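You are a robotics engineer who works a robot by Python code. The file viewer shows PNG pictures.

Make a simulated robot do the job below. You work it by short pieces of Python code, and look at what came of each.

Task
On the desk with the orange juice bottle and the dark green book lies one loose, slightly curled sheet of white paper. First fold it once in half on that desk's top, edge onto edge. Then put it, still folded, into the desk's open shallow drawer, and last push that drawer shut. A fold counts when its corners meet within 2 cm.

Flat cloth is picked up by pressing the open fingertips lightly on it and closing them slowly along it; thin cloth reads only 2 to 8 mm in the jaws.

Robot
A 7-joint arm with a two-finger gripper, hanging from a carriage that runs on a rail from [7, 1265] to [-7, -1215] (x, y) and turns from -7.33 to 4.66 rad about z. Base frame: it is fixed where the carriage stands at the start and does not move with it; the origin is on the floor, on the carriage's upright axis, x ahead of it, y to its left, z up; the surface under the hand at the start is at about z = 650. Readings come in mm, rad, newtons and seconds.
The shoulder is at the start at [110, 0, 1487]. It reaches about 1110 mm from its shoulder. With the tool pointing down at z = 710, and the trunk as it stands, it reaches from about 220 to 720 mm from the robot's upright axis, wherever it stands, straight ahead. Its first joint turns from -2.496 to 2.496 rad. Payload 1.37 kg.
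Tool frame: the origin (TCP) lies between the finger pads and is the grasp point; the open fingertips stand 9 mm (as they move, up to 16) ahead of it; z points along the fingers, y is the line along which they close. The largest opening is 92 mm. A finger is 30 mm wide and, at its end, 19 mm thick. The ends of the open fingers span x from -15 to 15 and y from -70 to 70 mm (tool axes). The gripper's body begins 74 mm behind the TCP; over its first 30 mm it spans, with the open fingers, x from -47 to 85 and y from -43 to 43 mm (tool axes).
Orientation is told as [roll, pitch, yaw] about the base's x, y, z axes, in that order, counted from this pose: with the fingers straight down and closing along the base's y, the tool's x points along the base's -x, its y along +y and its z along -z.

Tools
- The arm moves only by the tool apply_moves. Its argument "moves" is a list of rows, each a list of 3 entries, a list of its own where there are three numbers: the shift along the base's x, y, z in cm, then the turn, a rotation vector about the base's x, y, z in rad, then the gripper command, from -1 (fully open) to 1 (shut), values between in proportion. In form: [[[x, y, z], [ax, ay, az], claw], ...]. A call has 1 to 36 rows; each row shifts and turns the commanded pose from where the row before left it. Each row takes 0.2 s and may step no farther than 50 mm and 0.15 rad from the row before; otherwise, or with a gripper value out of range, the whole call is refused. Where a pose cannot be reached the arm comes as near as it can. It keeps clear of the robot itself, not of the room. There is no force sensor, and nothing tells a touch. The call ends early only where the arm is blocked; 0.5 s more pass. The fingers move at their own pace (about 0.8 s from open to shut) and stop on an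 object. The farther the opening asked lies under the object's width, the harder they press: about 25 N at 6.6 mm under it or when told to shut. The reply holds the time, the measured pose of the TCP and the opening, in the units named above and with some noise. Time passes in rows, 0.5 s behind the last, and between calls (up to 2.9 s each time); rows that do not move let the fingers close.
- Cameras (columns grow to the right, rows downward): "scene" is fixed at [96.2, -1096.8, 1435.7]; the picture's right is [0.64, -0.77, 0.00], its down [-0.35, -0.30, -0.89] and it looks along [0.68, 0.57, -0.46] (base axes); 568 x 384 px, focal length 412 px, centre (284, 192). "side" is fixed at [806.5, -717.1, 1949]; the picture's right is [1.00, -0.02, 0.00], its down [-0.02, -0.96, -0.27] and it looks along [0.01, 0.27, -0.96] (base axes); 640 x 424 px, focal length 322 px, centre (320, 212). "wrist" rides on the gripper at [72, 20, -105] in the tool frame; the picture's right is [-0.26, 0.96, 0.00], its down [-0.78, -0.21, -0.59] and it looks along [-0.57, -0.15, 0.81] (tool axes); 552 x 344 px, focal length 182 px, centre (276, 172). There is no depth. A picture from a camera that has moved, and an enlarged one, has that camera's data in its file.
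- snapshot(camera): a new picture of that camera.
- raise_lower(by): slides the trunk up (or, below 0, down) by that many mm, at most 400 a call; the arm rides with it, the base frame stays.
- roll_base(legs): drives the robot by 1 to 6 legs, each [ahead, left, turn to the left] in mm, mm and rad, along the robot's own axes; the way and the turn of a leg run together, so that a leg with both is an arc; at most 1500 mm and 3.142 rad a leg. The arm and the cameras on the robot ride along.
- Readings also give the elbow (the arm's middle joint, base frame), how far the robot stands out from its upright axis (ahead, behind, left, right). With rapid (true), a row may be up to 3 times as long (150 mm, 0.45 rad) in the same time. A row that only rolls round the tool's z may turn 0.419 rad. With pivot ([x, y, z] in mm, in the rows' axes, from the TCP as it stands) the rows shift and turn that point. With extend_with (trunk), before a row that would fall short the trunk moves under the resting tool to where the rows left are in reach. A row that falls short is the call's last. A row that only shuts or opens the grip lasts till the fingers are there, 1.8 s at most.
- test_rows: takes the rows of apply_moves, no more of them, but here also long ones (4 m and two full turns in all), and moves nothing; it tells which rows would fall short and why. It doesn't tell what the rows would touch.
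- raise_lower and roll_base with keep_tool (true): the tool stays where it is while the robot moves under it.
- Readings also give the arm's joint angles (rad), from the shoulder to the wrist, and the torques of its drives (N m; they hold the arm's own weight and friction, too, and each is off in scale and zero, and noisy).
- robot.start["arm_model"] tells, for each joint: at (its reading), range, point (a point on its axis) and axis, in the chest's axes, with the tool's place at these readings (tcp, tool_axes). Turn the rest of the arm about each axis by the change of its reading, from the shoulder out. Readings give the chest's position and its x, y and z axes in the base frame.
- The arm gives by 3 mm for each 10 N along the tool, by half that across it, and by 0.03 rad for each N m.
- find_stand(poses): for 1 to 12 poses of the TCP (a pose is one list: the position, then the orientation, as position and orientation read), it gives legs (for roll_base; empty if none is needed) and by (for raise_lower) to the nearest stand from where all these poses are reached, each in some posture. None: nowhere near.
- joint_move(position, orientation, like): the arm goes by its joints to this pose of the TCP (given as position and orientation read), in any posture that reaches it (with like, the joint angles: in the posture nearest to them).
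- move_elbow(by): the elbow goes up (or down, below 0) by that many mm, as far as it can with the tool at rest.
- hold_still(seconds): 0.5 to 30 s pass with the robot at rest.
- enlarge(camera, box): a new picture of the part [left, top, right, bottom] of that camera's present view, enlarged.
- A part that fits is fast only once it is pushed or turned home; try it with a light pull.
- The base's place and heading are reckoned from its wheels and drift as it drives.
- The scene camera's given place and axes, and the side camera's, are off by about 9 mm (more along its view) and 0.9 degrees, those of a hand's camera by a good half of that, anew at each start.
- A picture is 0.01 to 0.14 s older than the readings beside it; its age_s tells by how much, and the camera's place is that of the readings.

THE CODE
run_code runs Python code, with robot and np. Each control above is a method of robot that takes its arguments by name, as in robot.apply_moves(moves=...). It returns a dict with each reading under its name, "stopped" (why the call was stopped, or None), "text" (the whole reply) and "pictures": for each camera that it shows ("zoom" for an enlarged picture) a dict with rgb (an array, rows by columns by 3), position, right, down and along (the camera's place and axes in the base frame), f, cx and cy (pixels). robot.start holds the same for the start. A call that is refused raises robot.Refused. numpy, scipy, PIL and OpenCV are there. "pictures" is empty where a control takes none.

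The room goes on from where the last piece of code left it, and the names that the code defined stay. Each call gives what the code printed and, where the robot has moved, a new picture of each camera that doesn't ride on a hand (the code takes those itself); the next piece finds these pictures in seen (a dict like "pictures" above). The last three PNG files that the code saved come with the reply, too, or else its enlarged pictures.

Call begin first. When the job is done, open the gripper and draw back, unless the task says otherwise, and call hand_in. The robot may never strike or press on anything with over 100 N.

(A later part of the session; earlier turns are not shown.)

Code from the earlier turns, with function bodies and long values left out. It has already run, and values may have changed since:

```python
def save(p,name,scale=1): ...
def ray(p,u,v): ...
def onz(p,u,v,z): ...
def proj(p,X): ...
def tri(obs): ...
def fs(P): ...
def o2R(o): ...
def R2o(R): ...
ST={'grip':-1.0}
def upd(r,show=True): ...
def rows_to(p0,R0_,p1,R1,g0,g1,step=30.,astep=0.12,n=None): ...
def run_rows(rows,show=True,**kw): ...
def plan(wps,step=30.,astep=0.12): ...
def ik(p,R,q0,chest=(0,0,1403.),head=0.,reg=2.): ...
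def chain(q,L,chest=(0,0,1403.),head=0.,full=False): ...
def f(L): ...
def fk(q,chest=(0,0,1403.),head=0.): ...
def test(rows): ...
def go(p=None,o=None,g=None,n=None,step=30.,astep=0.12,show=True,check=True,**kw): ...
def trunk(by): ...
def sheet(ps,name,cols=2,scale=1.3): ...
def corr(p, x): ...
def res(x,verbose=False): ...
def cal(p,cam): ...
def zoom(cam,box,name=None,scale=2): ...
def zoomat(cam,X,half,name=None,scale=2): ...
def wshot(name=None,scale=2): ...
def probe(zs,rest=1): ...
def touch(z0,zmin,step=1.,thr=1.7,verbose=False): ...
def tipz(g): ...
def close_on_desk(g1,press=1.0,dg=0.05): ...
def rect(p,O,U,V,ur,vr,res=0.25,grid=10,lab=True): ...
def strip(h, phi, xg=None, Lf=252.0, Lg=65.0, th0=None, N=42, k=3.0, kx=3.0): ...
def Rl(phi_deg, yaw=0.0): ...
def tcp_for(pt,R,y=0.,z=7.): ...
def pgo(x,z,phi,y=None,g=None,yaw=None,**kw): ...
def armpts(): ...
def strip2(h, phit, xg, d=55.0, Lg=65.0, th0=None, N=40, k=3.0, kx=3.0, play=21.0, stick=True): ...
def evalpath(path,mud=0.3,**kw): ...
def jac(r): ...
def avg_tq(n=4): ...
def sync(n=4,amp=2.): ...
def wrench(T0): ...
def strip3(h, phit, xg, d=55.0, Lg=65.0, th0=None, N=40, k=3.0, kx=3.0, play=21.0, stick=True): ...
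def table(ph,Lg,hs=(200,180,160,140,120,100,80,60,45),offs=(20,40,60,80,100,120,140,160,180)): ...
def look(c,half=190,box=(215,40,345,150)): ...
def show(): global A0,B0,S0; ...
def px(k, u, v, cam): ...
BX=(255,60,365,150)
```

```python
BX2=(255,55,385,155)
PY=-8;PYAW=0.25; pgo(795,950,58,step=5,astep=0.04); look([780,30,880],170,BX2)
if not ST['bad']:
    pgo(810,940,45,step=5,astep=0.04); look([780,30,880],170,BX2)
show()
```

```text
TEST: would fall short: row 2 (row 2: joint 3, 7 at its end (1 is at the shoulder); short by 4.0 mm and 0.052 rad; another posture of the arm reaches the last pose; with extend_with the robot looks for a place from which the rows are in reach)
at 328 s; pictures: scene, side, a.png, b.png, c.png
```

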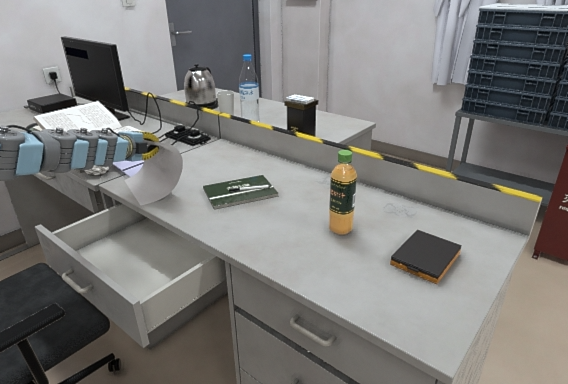

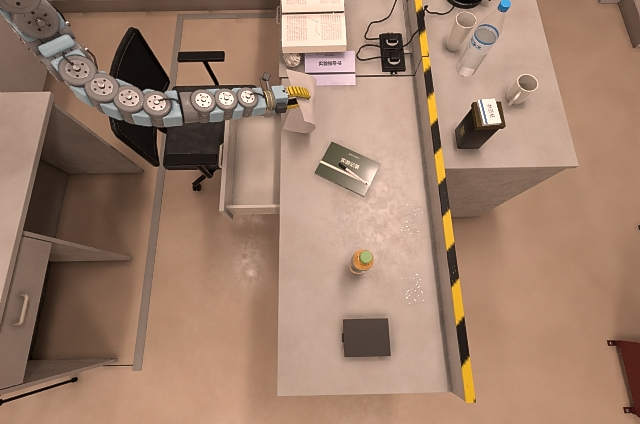

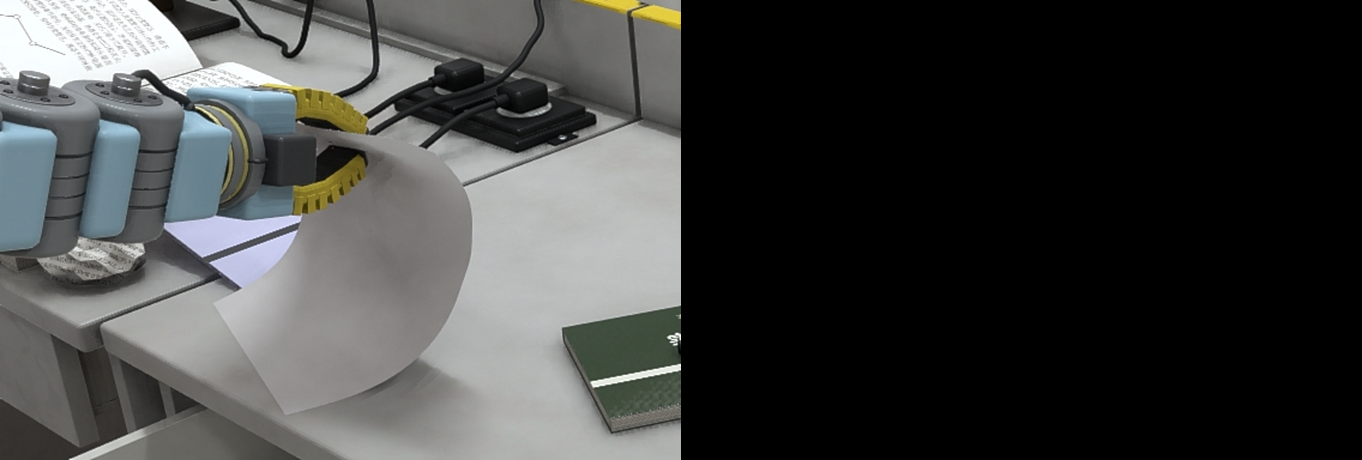

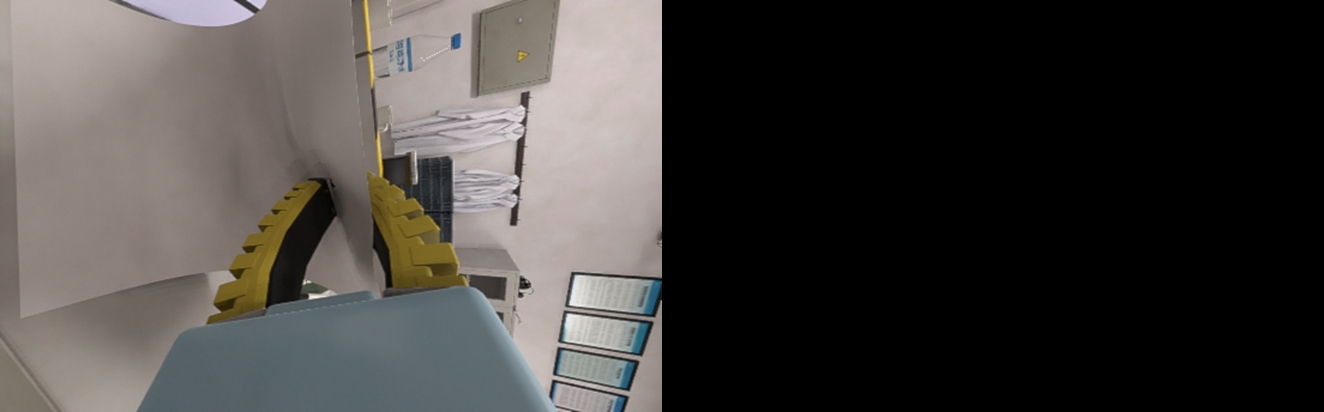

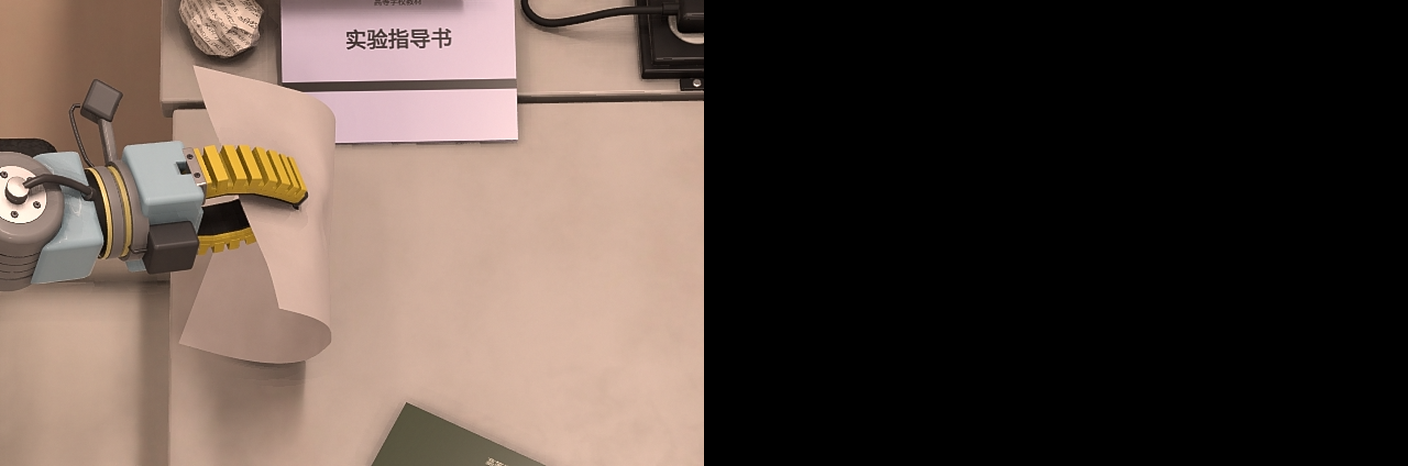

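```python
r=robot.move_elbow(by=-70); upd(r); print(r['text'][-300:]); print(ST['p']-ST['cp'])
R=Rl(58,0.25); print(test(plan([(tcp_for([795,-8,950],R),R)],5,0.04)))
```

```text
t 328.5 p [764.1, -12.4, 962.0] o [1.258, -0.002, -1.236] w 3.5 q [-0.775, -0.061, 0.614, 0.271, -0.03, 0.014, 2.937] elb [331.2, -155.5, 1111.5] stopped None
2, -155.5, 1111.5]
out of reach, approached as far as the arm can: row 1
trunk travel left (down, up): [-384.0, 197.0]
robot x, y, heading: [4.2, -1.9, -0.001]
stands out: [786.0, 140.0, 109.0, 218.0]
chest position: [0.7, -0.2, 1466.1]
chest axes: [[1.0, 0.0, 0.0], [0.0, 1.0, 0.0], [0.0, 0.0, 1.0]]
[ 0.398 -0.243 -0.163]
would fall short: row 2 (row 2: joint 3, 7 at its end (1 is at the shoulder); short by 4.0 mm and 0.052 rad; another posture of the arm reaches the last pose; with extend_with the robot looks for a place from which the rows are in reach)
at 329 s; pictures: scene, side
```

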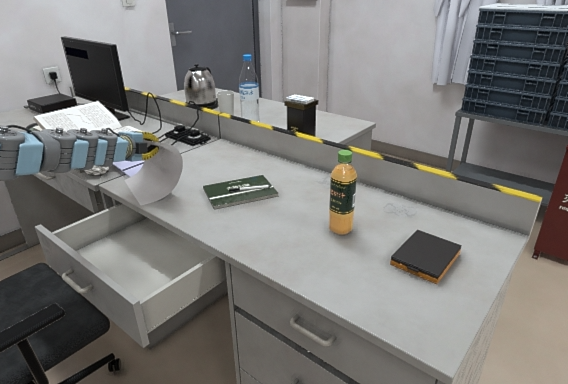

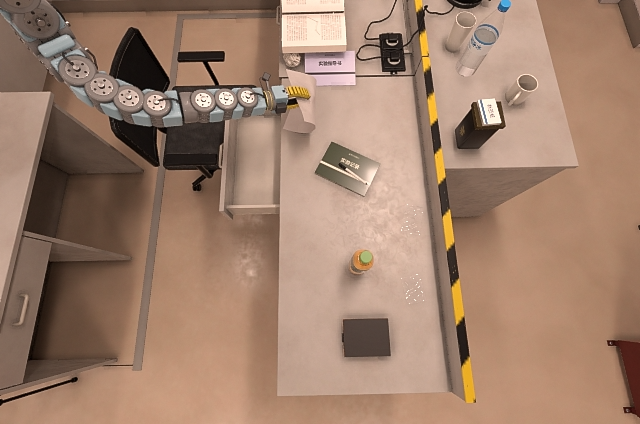

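```python
def W(x,z,phi,y,yaw,g=None,n=None):
    R=Rl(phi,yaw); return (tcp_for([x,y,z],R),R,g,n)
for name,wp in {'a':[W(770,960,72,0,0.1),W(800,945,55,0,0.1),W(810,940,45,0,0.1)],
 'b':[W(770,960,72,5,0.0),W(800,945,55,5,0.0),W(810,940,45,5,0.0)],
 'c':[W(755,980,80,-5,0.2),W(755,980,80,0,0.05),W(800,945,55,0,0.05),W(810,940,45,0,0.05)]}.items():
    rows=plan(wp,8,0.05);print(name,len(rows),test(rows))
```

```text
a 15 every row is in reach
b 17 every row is in reach
c 20 every row is in reach
at 329 s; pictures: scene, side
```

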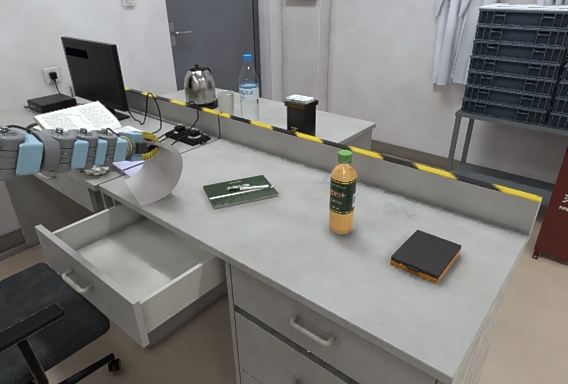

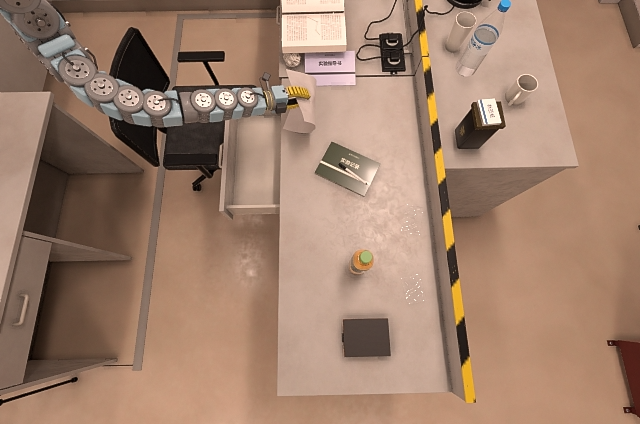

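```python
PY=0;PYAW=0.1
pgo(770,960,72,step=5,astep=0.04)
pgo(800,948,55,step=5,astep=0.04); look([780,30,880],170,BX2)
pgo(815,942,42,step=5,astep=0.04); look([780,30,880],170,BX2)
show()
```

```text
t 330.3 p [762.1, -1.5, 962.8] o [1.26, 0.002, -1.472] w 3.5 q [-0.564, -0.014, 0.48, 0.36, -0.056, -0.131, 2.676] elb [319.4, -115.5, 1072.0] stopped None
t 332.5 p [793.3, 0.2, 952.9] o [0.96, 0.0, -1.466] w 3.5 q [-0.681, 0.035, 0.571, 0.311, 0.738, -0.211, 2.054] elb [375.0, -103.1, 1124.7] stopped None
t 334.1 p [810.3, -0.9, 948.2] o [0.736, 0.001, -1.471] w 3.5 q [-0.597, 0.122, 0.501, 0.286, 0.801, -0.321, 1.742] elb [418.6, -67.7, 1137.3] stopped None
at 334 s; pictures: scene, side, a.png, b.png, c.png
```

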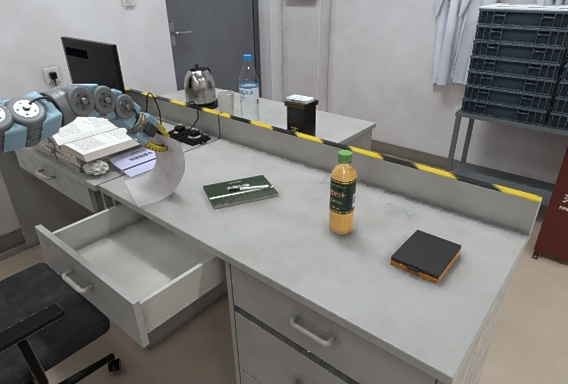

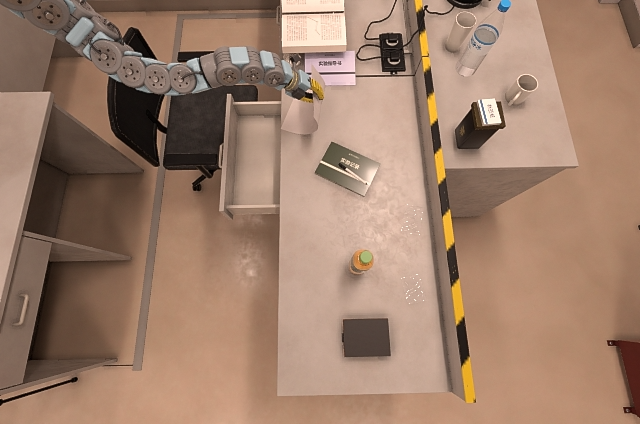

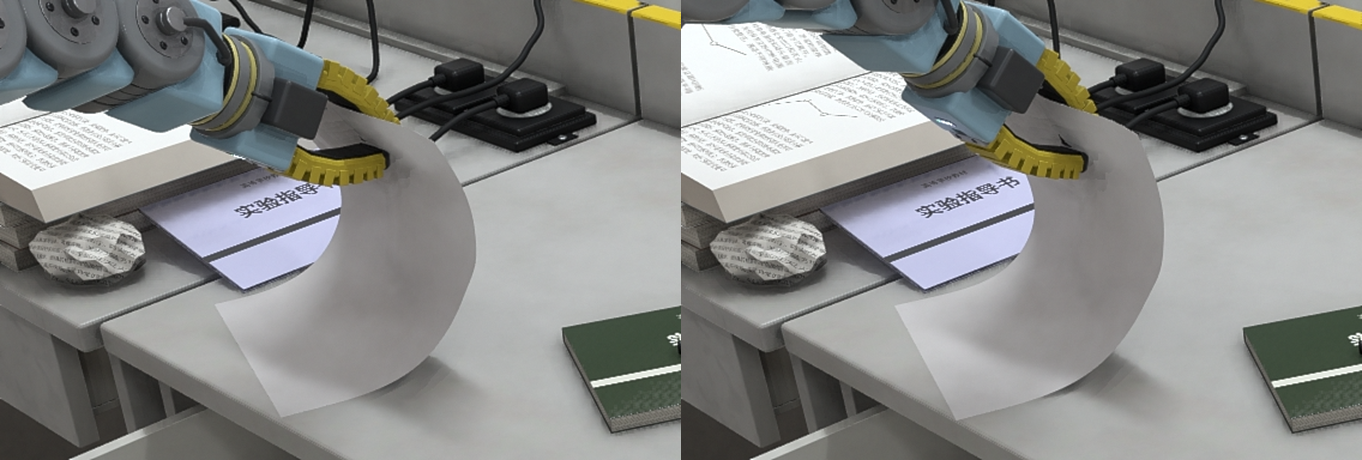

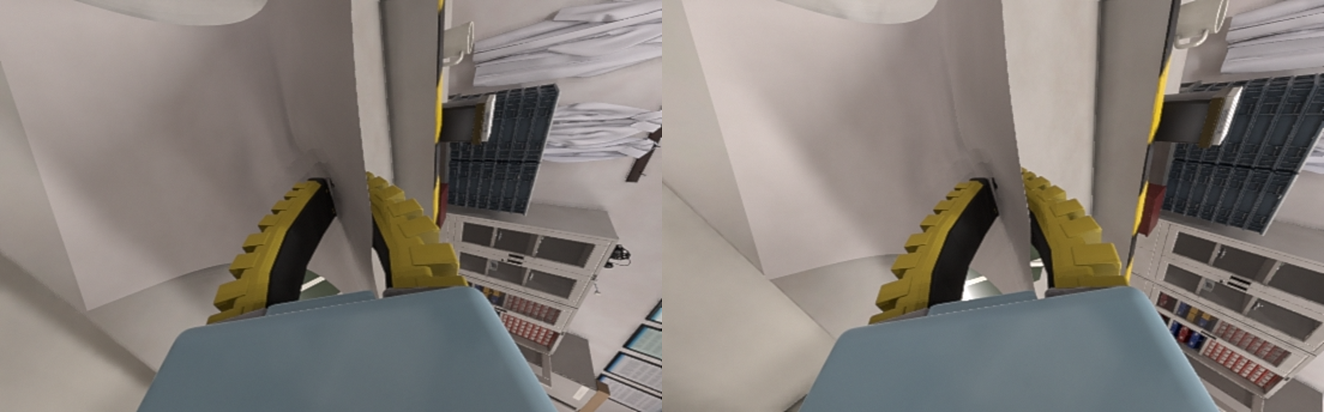

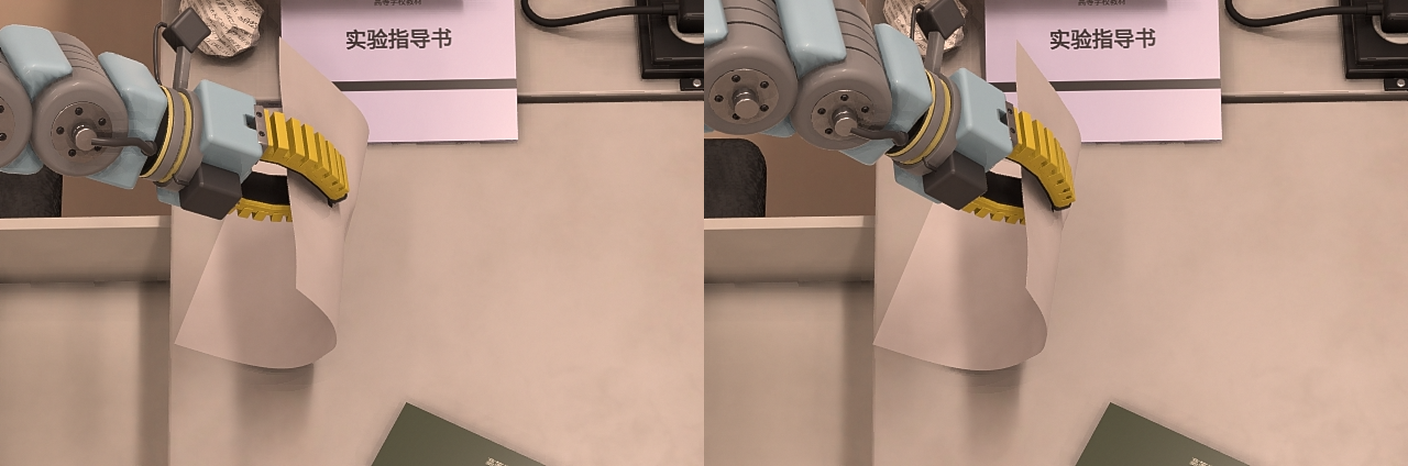

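```python
PY=25;PYAW=0.15
pgo(830,935,36,step=5,astep=0.04); look([800,30,870],170,BX2)
pgo(830,935,36,g=-0.2,n=10); look([800,30,870],170,BX2)
show()
```

```text
t 336.1 p [824.9, 24.8, 942.2] o [0.626, -0.002, -1.422] w 3.5 q [-0.634, 0.182, 0.466, 0.241, 0.763, -0.36, 1.573] elb [455.5, -31.8, 1151.7] stopped None
t 339.0 p [824.7, 26.0, 941.5] o [0.626, -0.002, -1.422] w 55.9 q [-0.634, 0.182, 0.466, 0.239, 0.763, -0.358, 1.571] elb [453.2, -29.8, 1148.4] stopped None
at 339 s; pictures: scene, side, a.png, b.png, c.png
```

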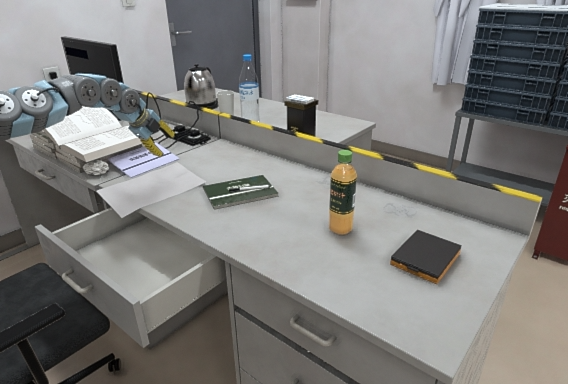

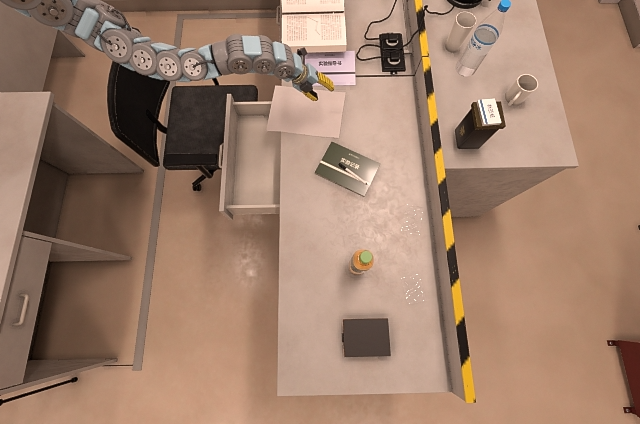

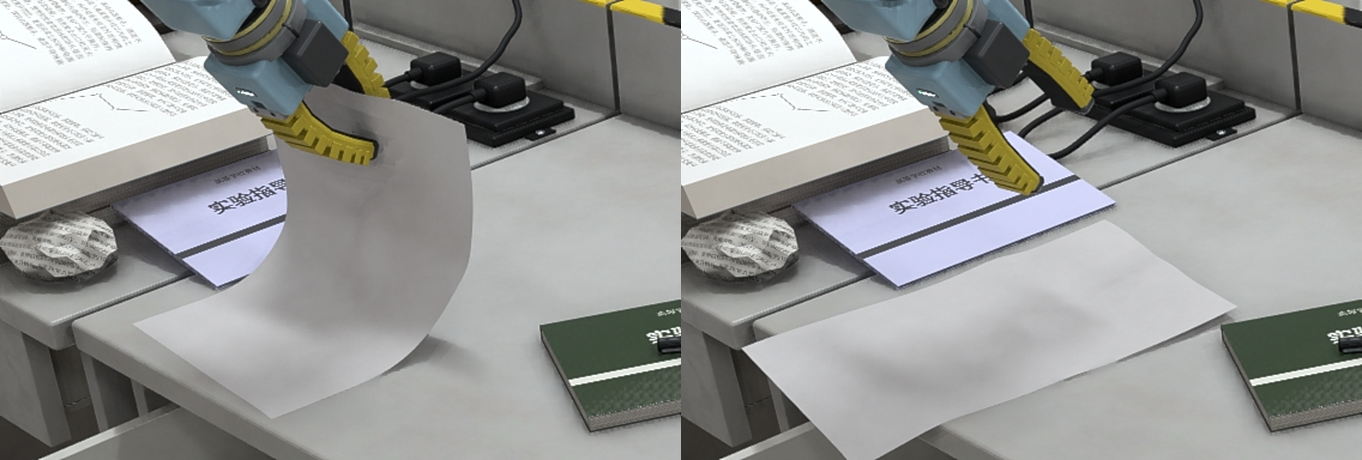

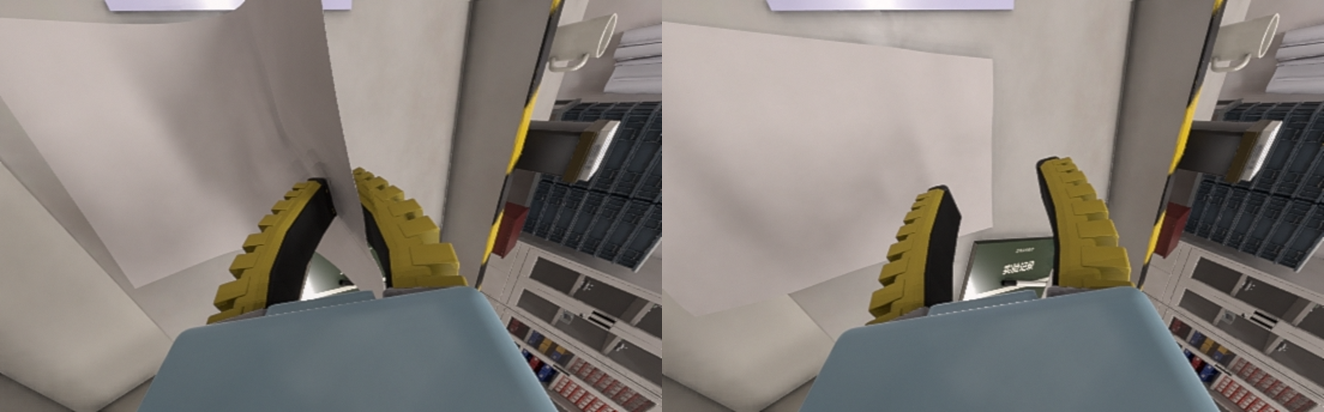

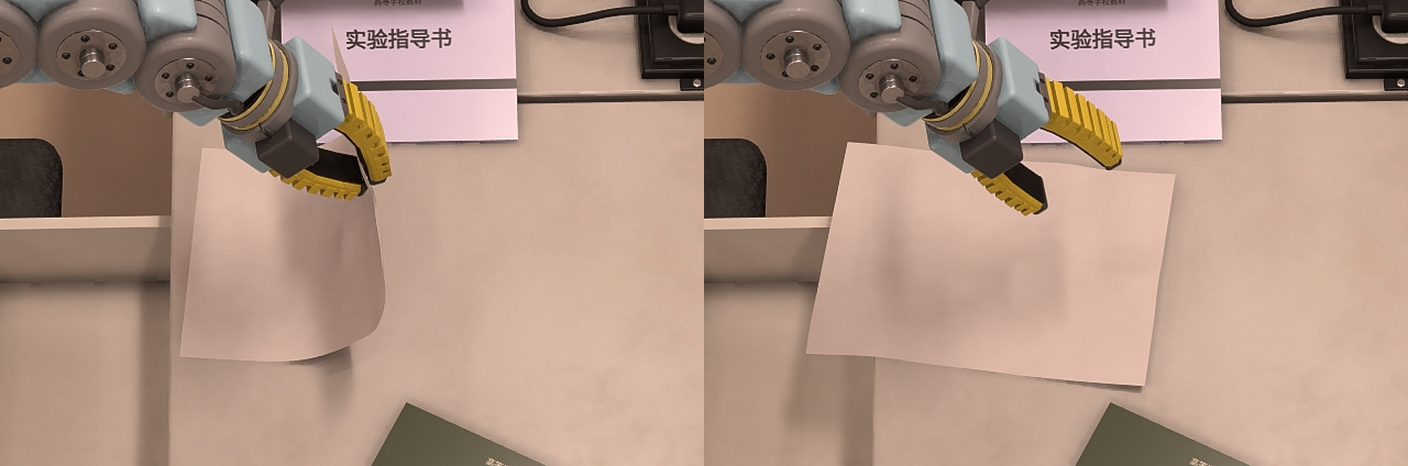

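```python
PY=25;PYAW=0
pgo(790,960,20,g=-1)
pc=zoomat('scene',[770,15,800],130,'a.png'); ps=zoom('side',[250,70,370,150],'b.png'); w=wshot('c.png')
```

```text
t 340.1 p [785.8, 26.1, 967.0] o [0.353, -0.001, -1.569] w 91.6 q [-0.686, 0.213, 0.506, 0.25, 0.721, -0.499, 1.749] elb [473.7, -11.0, 1190.3] stopped None
at 340 s; pictures: scene, side, a.png, b.png, c.png
```

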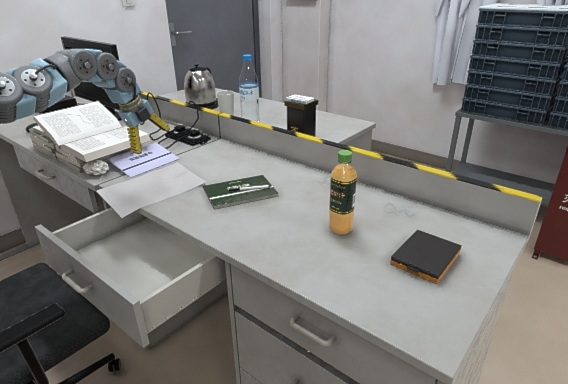

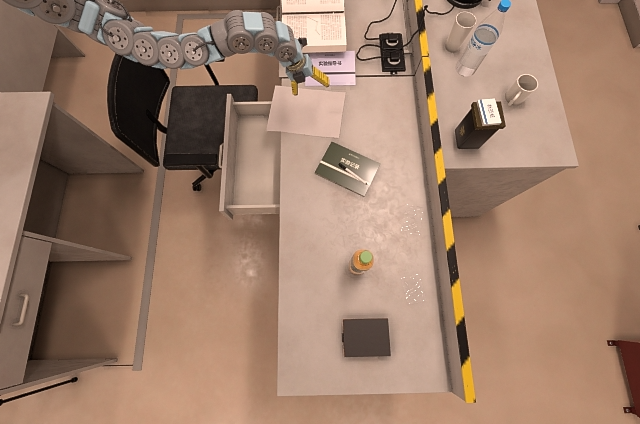

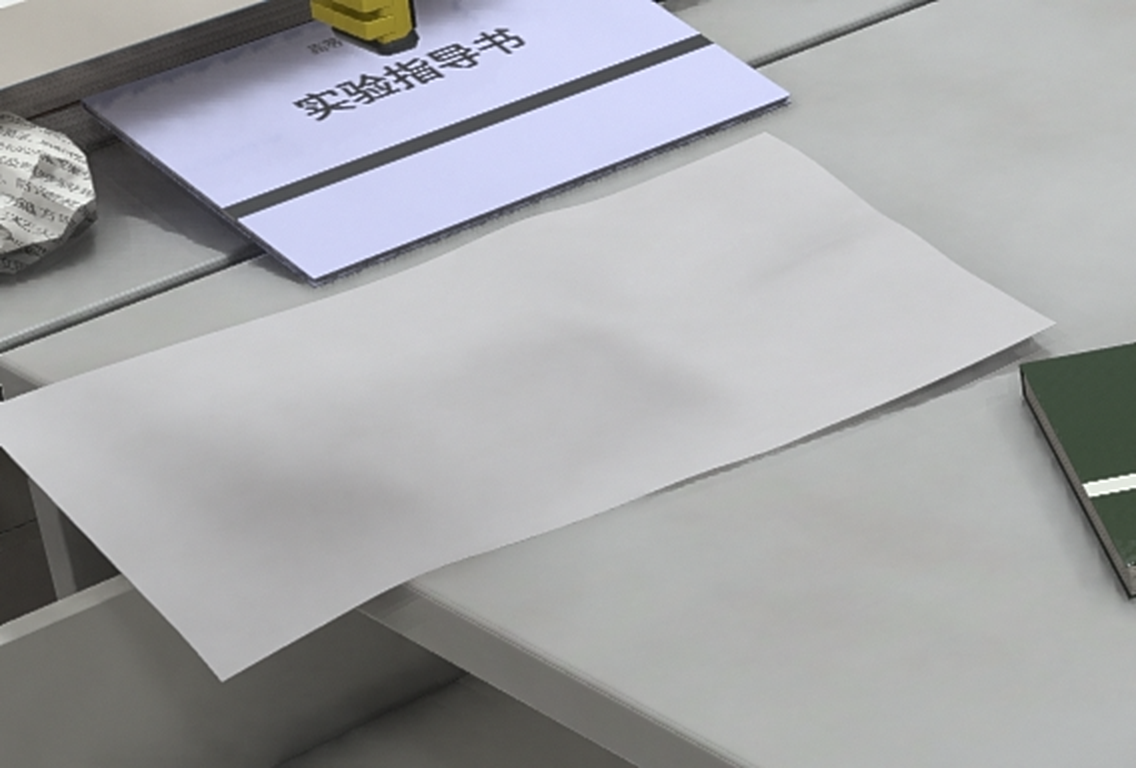

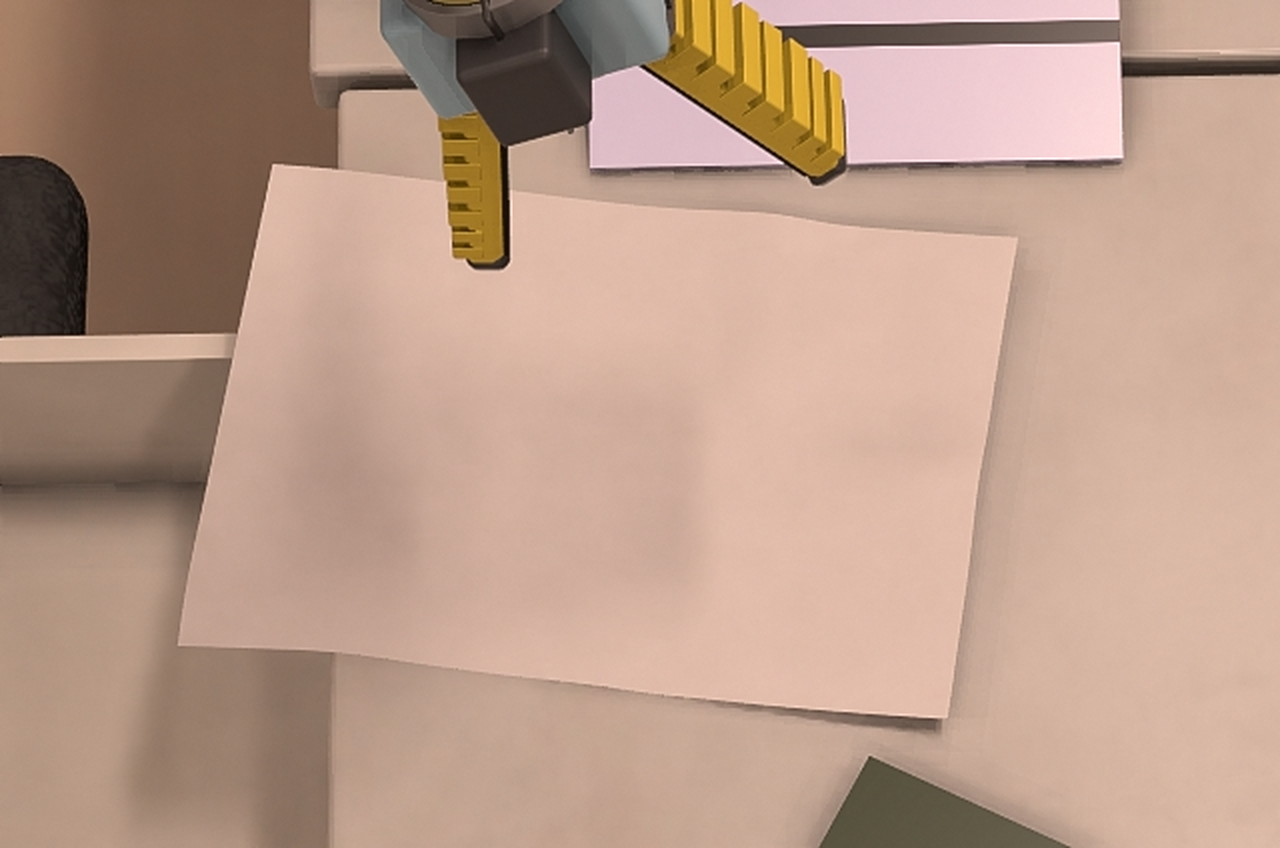

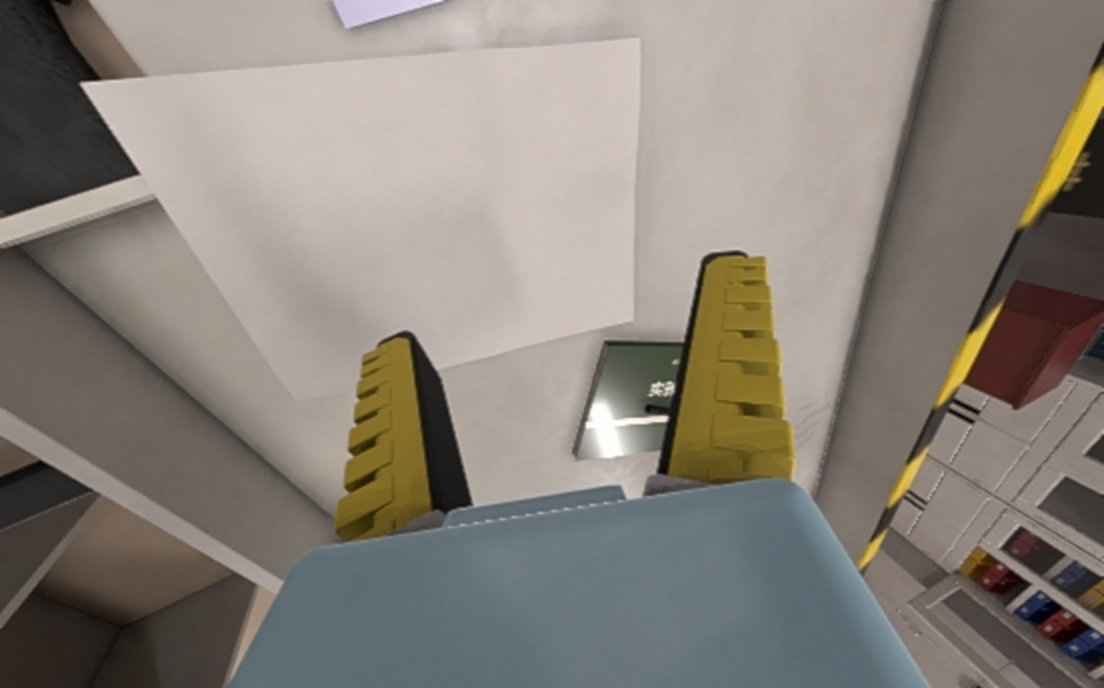

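```python
P={'NL':tri([(w,81/2,83/2),(ps,272/2,164/2)])[0],'NR':tri([(pc,222/2,682/2),(ps,178/2,645/2)])[0],'FL':tri([(pc,765/2,132/2),(ps,1018/2,238/2)])[0],'FR':tri([(pc,1056/2,323/2),(ps,948/2,718/2)])[0]}
print(P)
def pose_of(P):
    ctr=np.mean(list(P.values()),0); d=P['FL']+P['FR']-P['NL']-P['NR']; d2=P['NL']+P['FL']-P['NR']-P['FR']
    return ctr,0.6*np.arctan2(d[1],d[0])+0.4*np.arctan2(-d2[0],d2[1])
ctr,ang=pose_of(P);print(ctr,ang)
go([760,25,930],[0,0,-1.2],astep=0.15)
trunk(-130)
f0=ctr[:2]+25*np.array([np.cos(ang),np.sin(ang)])
go([f0[0],f0[1],850],[0,0,ang],astep=0.15); sync()
go([f0[0],f0[1],816],[0,0,ang])
go([f0[0],f0[1],809.2],step=3)
go([735.5+25,18,809.2],[0,0,0.0],n=12)
go([760,18,830],show=False)
go([760,18,930],[0,0,-np.pi/2],g=-0.5,astep=0.15)
pc=zoomat('scene',[730,22,800],150,'a.png'); ps=zoom('side',[245,70,365,150],'b.png')
```

```text
{'NL': array([635.7, 161.8, 795.5]), 'NR': array([600.6, -44.3, 786.2]), 'FL': array([926.5, 107.2, 813.7]), 'FR': array([891.4, -95.6, 809.3])}
[763.55   32.275 801.175] -0.1760754768730007
t 341.4 p [760.4, 25.0, 930.1] o [-0.001, 0.0, -1.197] w 91.6 q [-0.572, 0.349, 0.358, 0.115, 0.333, -0.541, 1.141] elb [537.1, 37.6, 1227.2] stopped None
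t 343.9 p [760.8, 24.9, 930.3] o [0.0, -0.002, -1.2] w 91.6 q [-0.635, 0.36, 0.452, 0.201, 0.422, -0.672, 1.185] elb [534.6, 28.2, 1157.4] stopped None
[-0.2, -0.1, 1338.5] [-254.0, 327.0]
t 345.7 p [787.6, 26.4, 852.0] o [0.005, 0.003, -0.169] w 91.6 q [-0.456, 0.4, 0.286, 0.105, 0.204, -0.559, 0.105] elb [567.5, 41.1, 1141.1] stopped None
sync [-0.263 -0.471  0.725] [1.084 0.396 0.715] [0.006 0.002 0.005]
t 348.5 p [788.6, 27.9, 814.8] o [-0.005, -0.003, -0.182] w 91.6 q [-0.415, 0.412, 0.246, 0.061, 0.152, -0.504, 0.12] elb [571.5, 43.5, 1129.2] stopped None
t 349.4 p [788.6, 28.0, 809.9] o [0.001, -0.007, -0.182] w 92.0 q [-0.412, 0.41, 0.244, 0.058, 0.157, -0.497, 0.117] elb [566.1, 42.8, 1131.1] stopped None
t 352.3 p [760.5, 17.1, 810.6] o [-0.002, -0.008, -0.004] w 92.0 q [-0.426, 0.321, 0.286, 0.183, 0.319, -0.586, 0.007] elb [533.7, 19.4, 1078.5] stopped None
t 356.1 p [760.1, 19.2, 928.6] o [-0.004, -0.001, -1.575] w 69.1 q [-0.853, 0.503, 0.55, 0.016, 0.058, -0.536, 1.33] elb [543.2, 72.4, 1231.2] stopped None
at 356 s; pictures: scene, side, a.png, b.png
```

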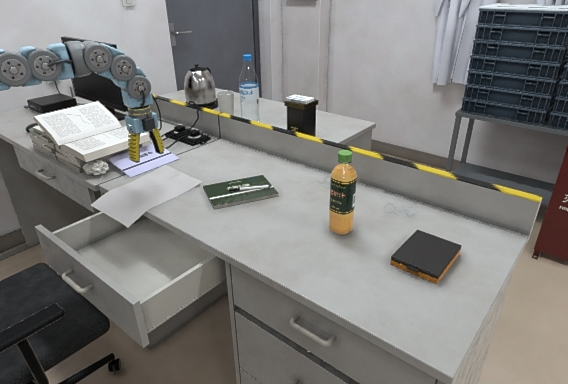

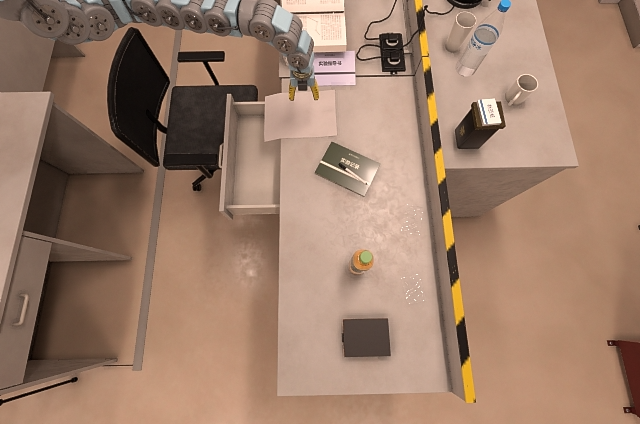

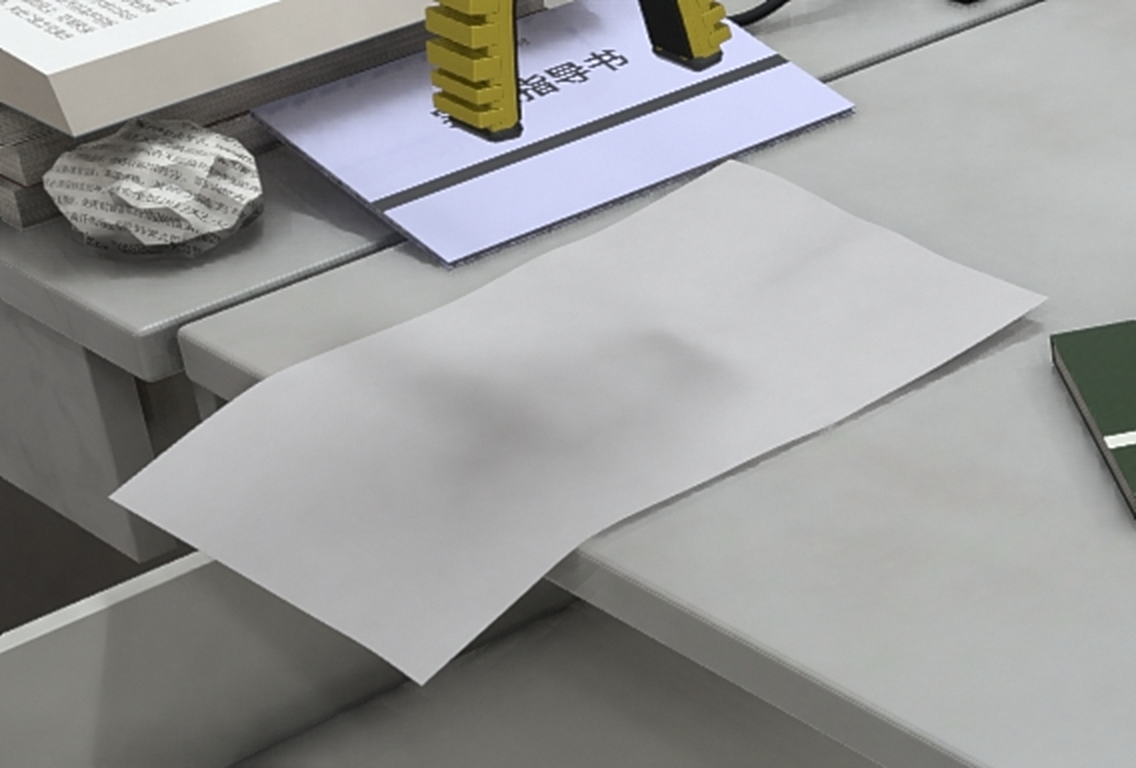

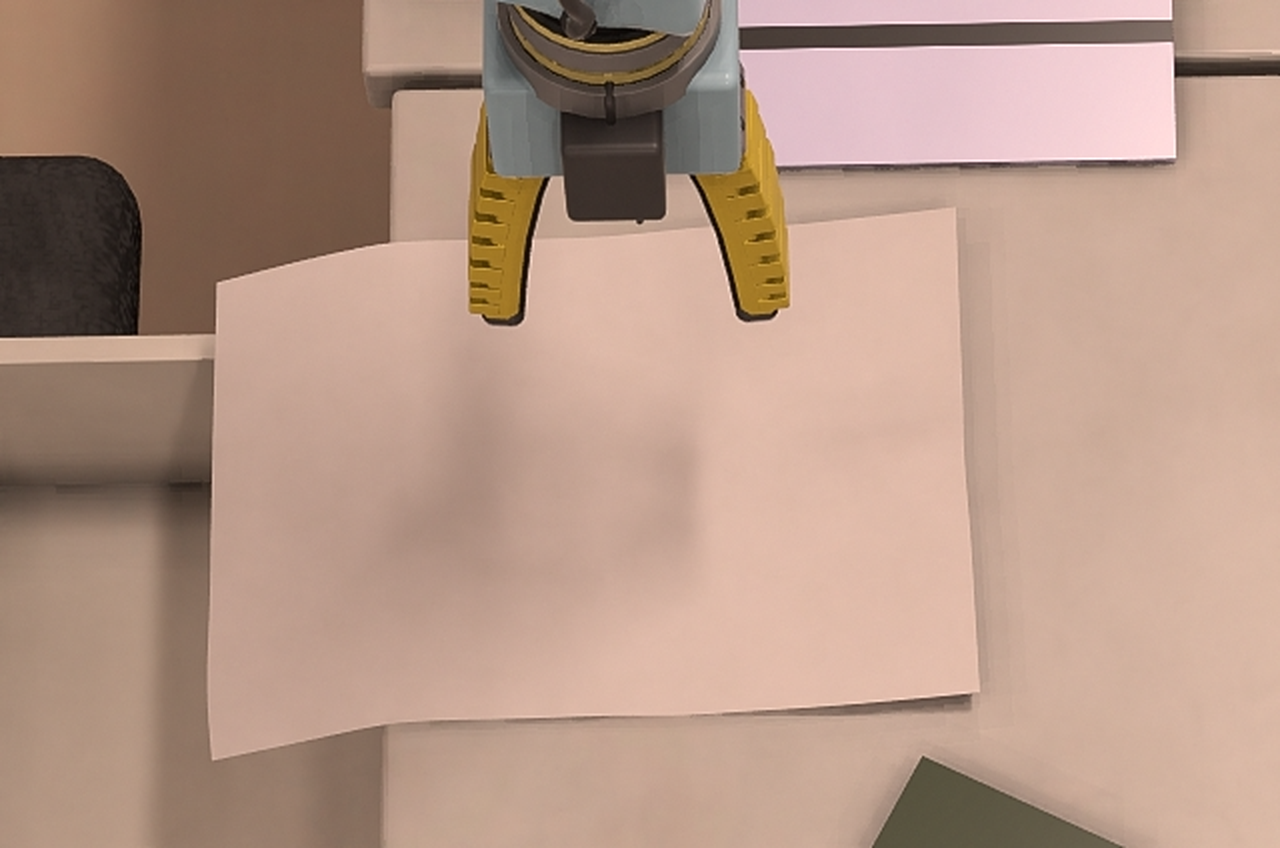

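```python
P={'NL':tri([(pc,109/2,497/2),(ps,217/2,283/2)])[0],'NR':tri([(pc,422/2,686/2),(ps,212/2,760/2)])[0],'FL':tri([(pc,730/2,160/2),(ps,956/2,207/2)])[0],'FR':tri([(pc,1048/2,298/2),(ps,980/2,691/2)])[0]}
print(P,pose_of(P))
PY=float((P['NL'][1]+P['NR'][1])/2); PYAW=float(pose_of(P)[1])
trunk(140)
pgo(700,940,35,show=False)
pgo(590,900,65,g=-0.7); sync()
pgo(562,850,69,show=False)
pgo(562,800,68,step=15)
pgo(585,790,70,step=10)
w=wshot('a.png'); pc=zoomat('scene',[590,22,790],110,'b.png'); print(armpts()[4:].round(0).tolist())
```

```text
{'NL': array([590.1, 122.5, 776.8]), 'NR': array([592.1, -86. , 773.4]), 'FL': array([882.6, 121.9, 814.4]), 'FR': array([884. , -84.4, 809.8])} (array([737.2,  18.5, 793.6]), np.float64(0.00430530814306828))
t 358.7 p [760.6, 17.3, 928.6] o [-0.003, 0.001, -1.57] w 69.1 q [-0.611, 0.442, 0.379, -0.023, 0.175, -0.436, 1.393] elb [560.1, 53.6, 1280.4] stopped None
[0.0, 1.1, 1475.6] [-394.0, 187.0]
t 364.0 p [583.3, 19.6, 904.3] o [1.131, 0.001, -1.567] w 78.9 q [-0.318, -0.129, 0.23, 0.508, -0.358, -0.227, 2.464] elb [149.8, -83.0, 1018.0] stopped None
sync [-0.831  1.827  0.442] [0.593 0.296 0.854] [ 0.002  0.003 -0.001]
t 368.2 p [555.0, 18.4, 801.8] o [1.192, 0.002, -1.574] w 78.9 q [-0.023, -0.106, -0.03, 0.384, -0.813, -0.012, 2.337] elb [108.6, 17.1, 973.6] stopped None
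t 369.2 p [577.2, 16.9, 790.9] o [1.222, 0.001, -1.566] w 78.9 q [0.089, -0.08, -0.059, 0.347, -0.853, 0.033, 2.271] elb [134.5, 27.0, 966.4] stopped None
[[78.0, 4.0, 1275.0], [62.0, 9.0, 1209.0], [47.0, 19.0, 1143.0], [55.0, 26.0, 1076.0], [85.0, 29.0, 1015.0], [134.0, 29.0, 967.0], [196.0, 25.0, 940.0], [252.0, 21.0, 915.0], [315.0, 18.0, 888.0], [378.0, 17.0, 864.0], [435.0, 17.0, 843.0]]
at 369 s; pictures: scene, side, a.png, b.png
```

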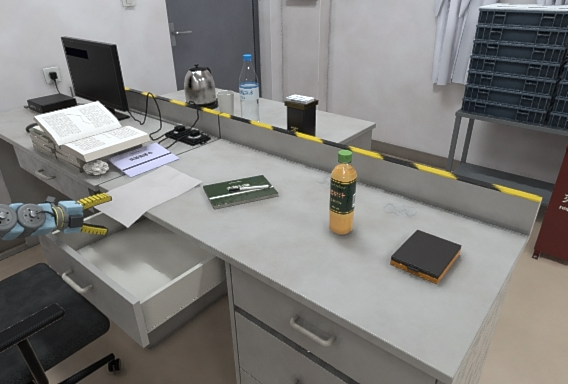

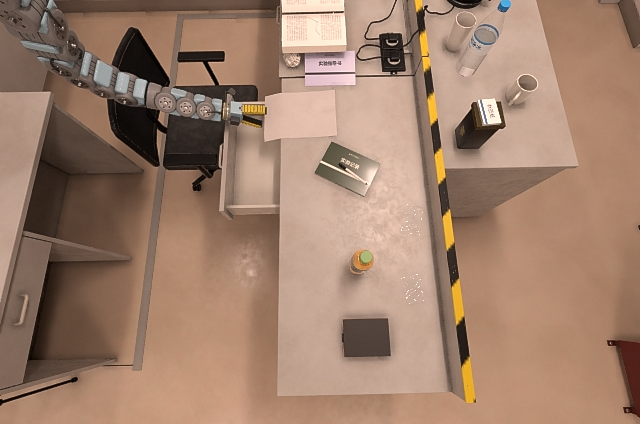

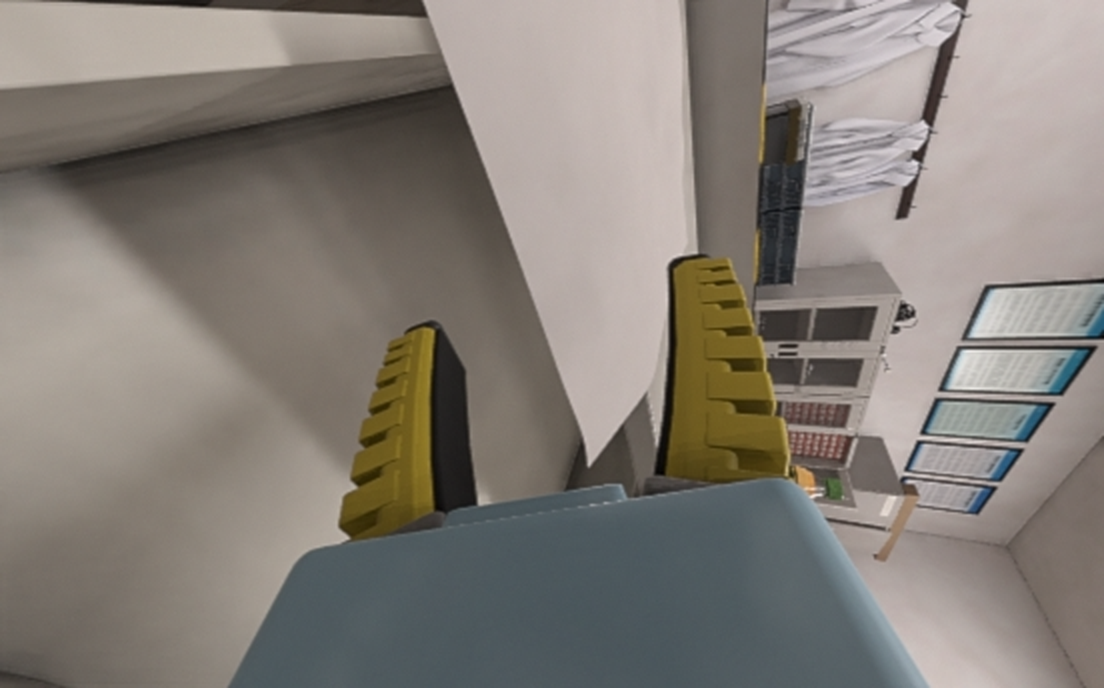

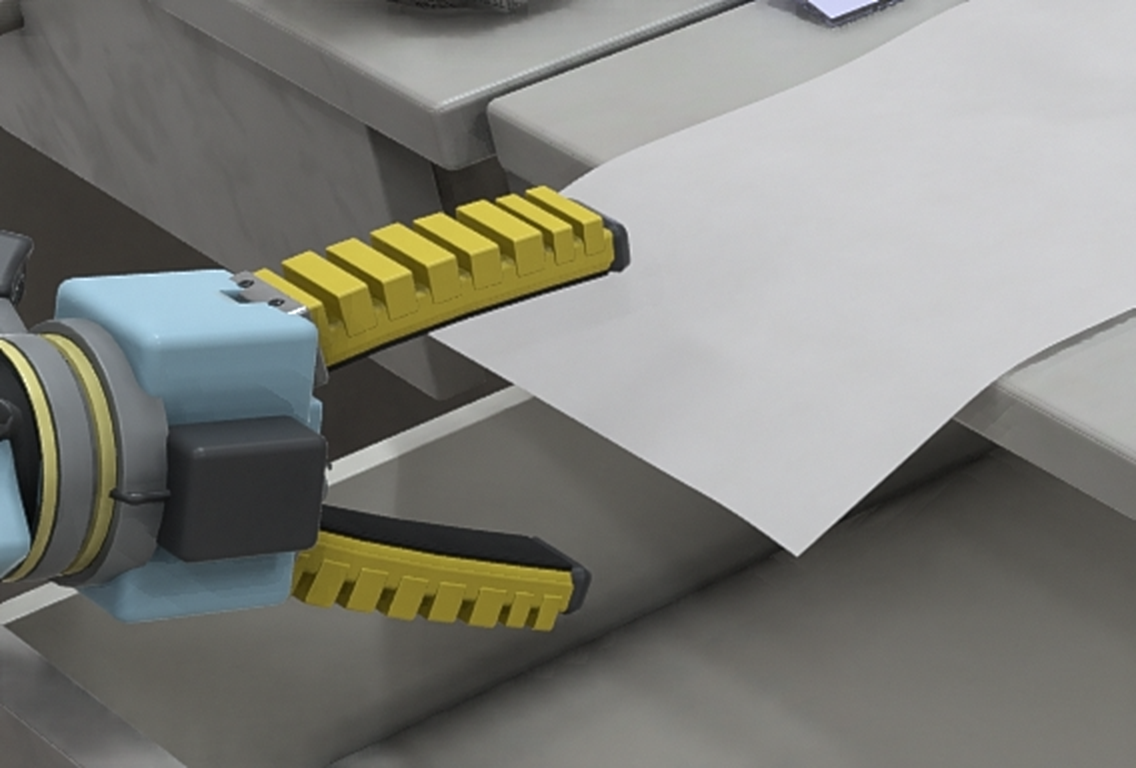

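```python
BX=(235,55,365,155)
pgo(644,787,72,step=10,show=False)
pgo(644,800,73,g=0.2,n=8,show=False)
pgo(644,803,74,g=0.7,n=4,show=False)
pgo(644,803,74,g=0.95,n=1); look([690,20,810],150,BX)
pgo(646,835,82,step=8,show=False)
pgo(652,870,88,step=8); look([700,20,830],150,BX)
pgo(660,910,92,step=8,show=False)
pgo(666,955,95,step=7); look([720,20,880],170,BX)
pgo(668,1000,97,step=7,show=False)
pgo(668,1050,97,step=6); look([720,20,930],190,(235,35,365,150))
show()
```

```text
t 374.8 p [636.5, 17.3, 805.5] o [1.295, 0.002, -1.569] w 3.3 q [0.213, -0.033, -0.106, 0.302, -0.855, 0.072, 2.145] elb [191.7, 41.2, 969.4] stopped None
t 377.8 p [643.4, 17.7, 871.1] o [1.537, -0.001, -1.568] w 3.3 q [0.379, -0.045, -0.162, 0.3, -0.894, 0.169, 2.03] elb [189.9, 59.7, 973.8] stopped None
t 381.3 p [659.3, 17.2, 955.6] o [1.661, 0.0, -1.57] w 3.3 q [0.284, -0.054, -0.171, 0.361, -0.941, 0.147, 2.133] elb [193.6, 62.6, 984.9] stopped None
t 385.5 p [661.3, 17.7, 1050.0] o [1.699, 0.0, -1.566] w 3.3 q [0.016, -0.065, -0.063, 0.459, -0.852, 0.026, 2.307] elb [187.9, 26.8, 1001.4] stopped None
at 386 s; pictures: scene, side, a.png, b.png, c.png
```

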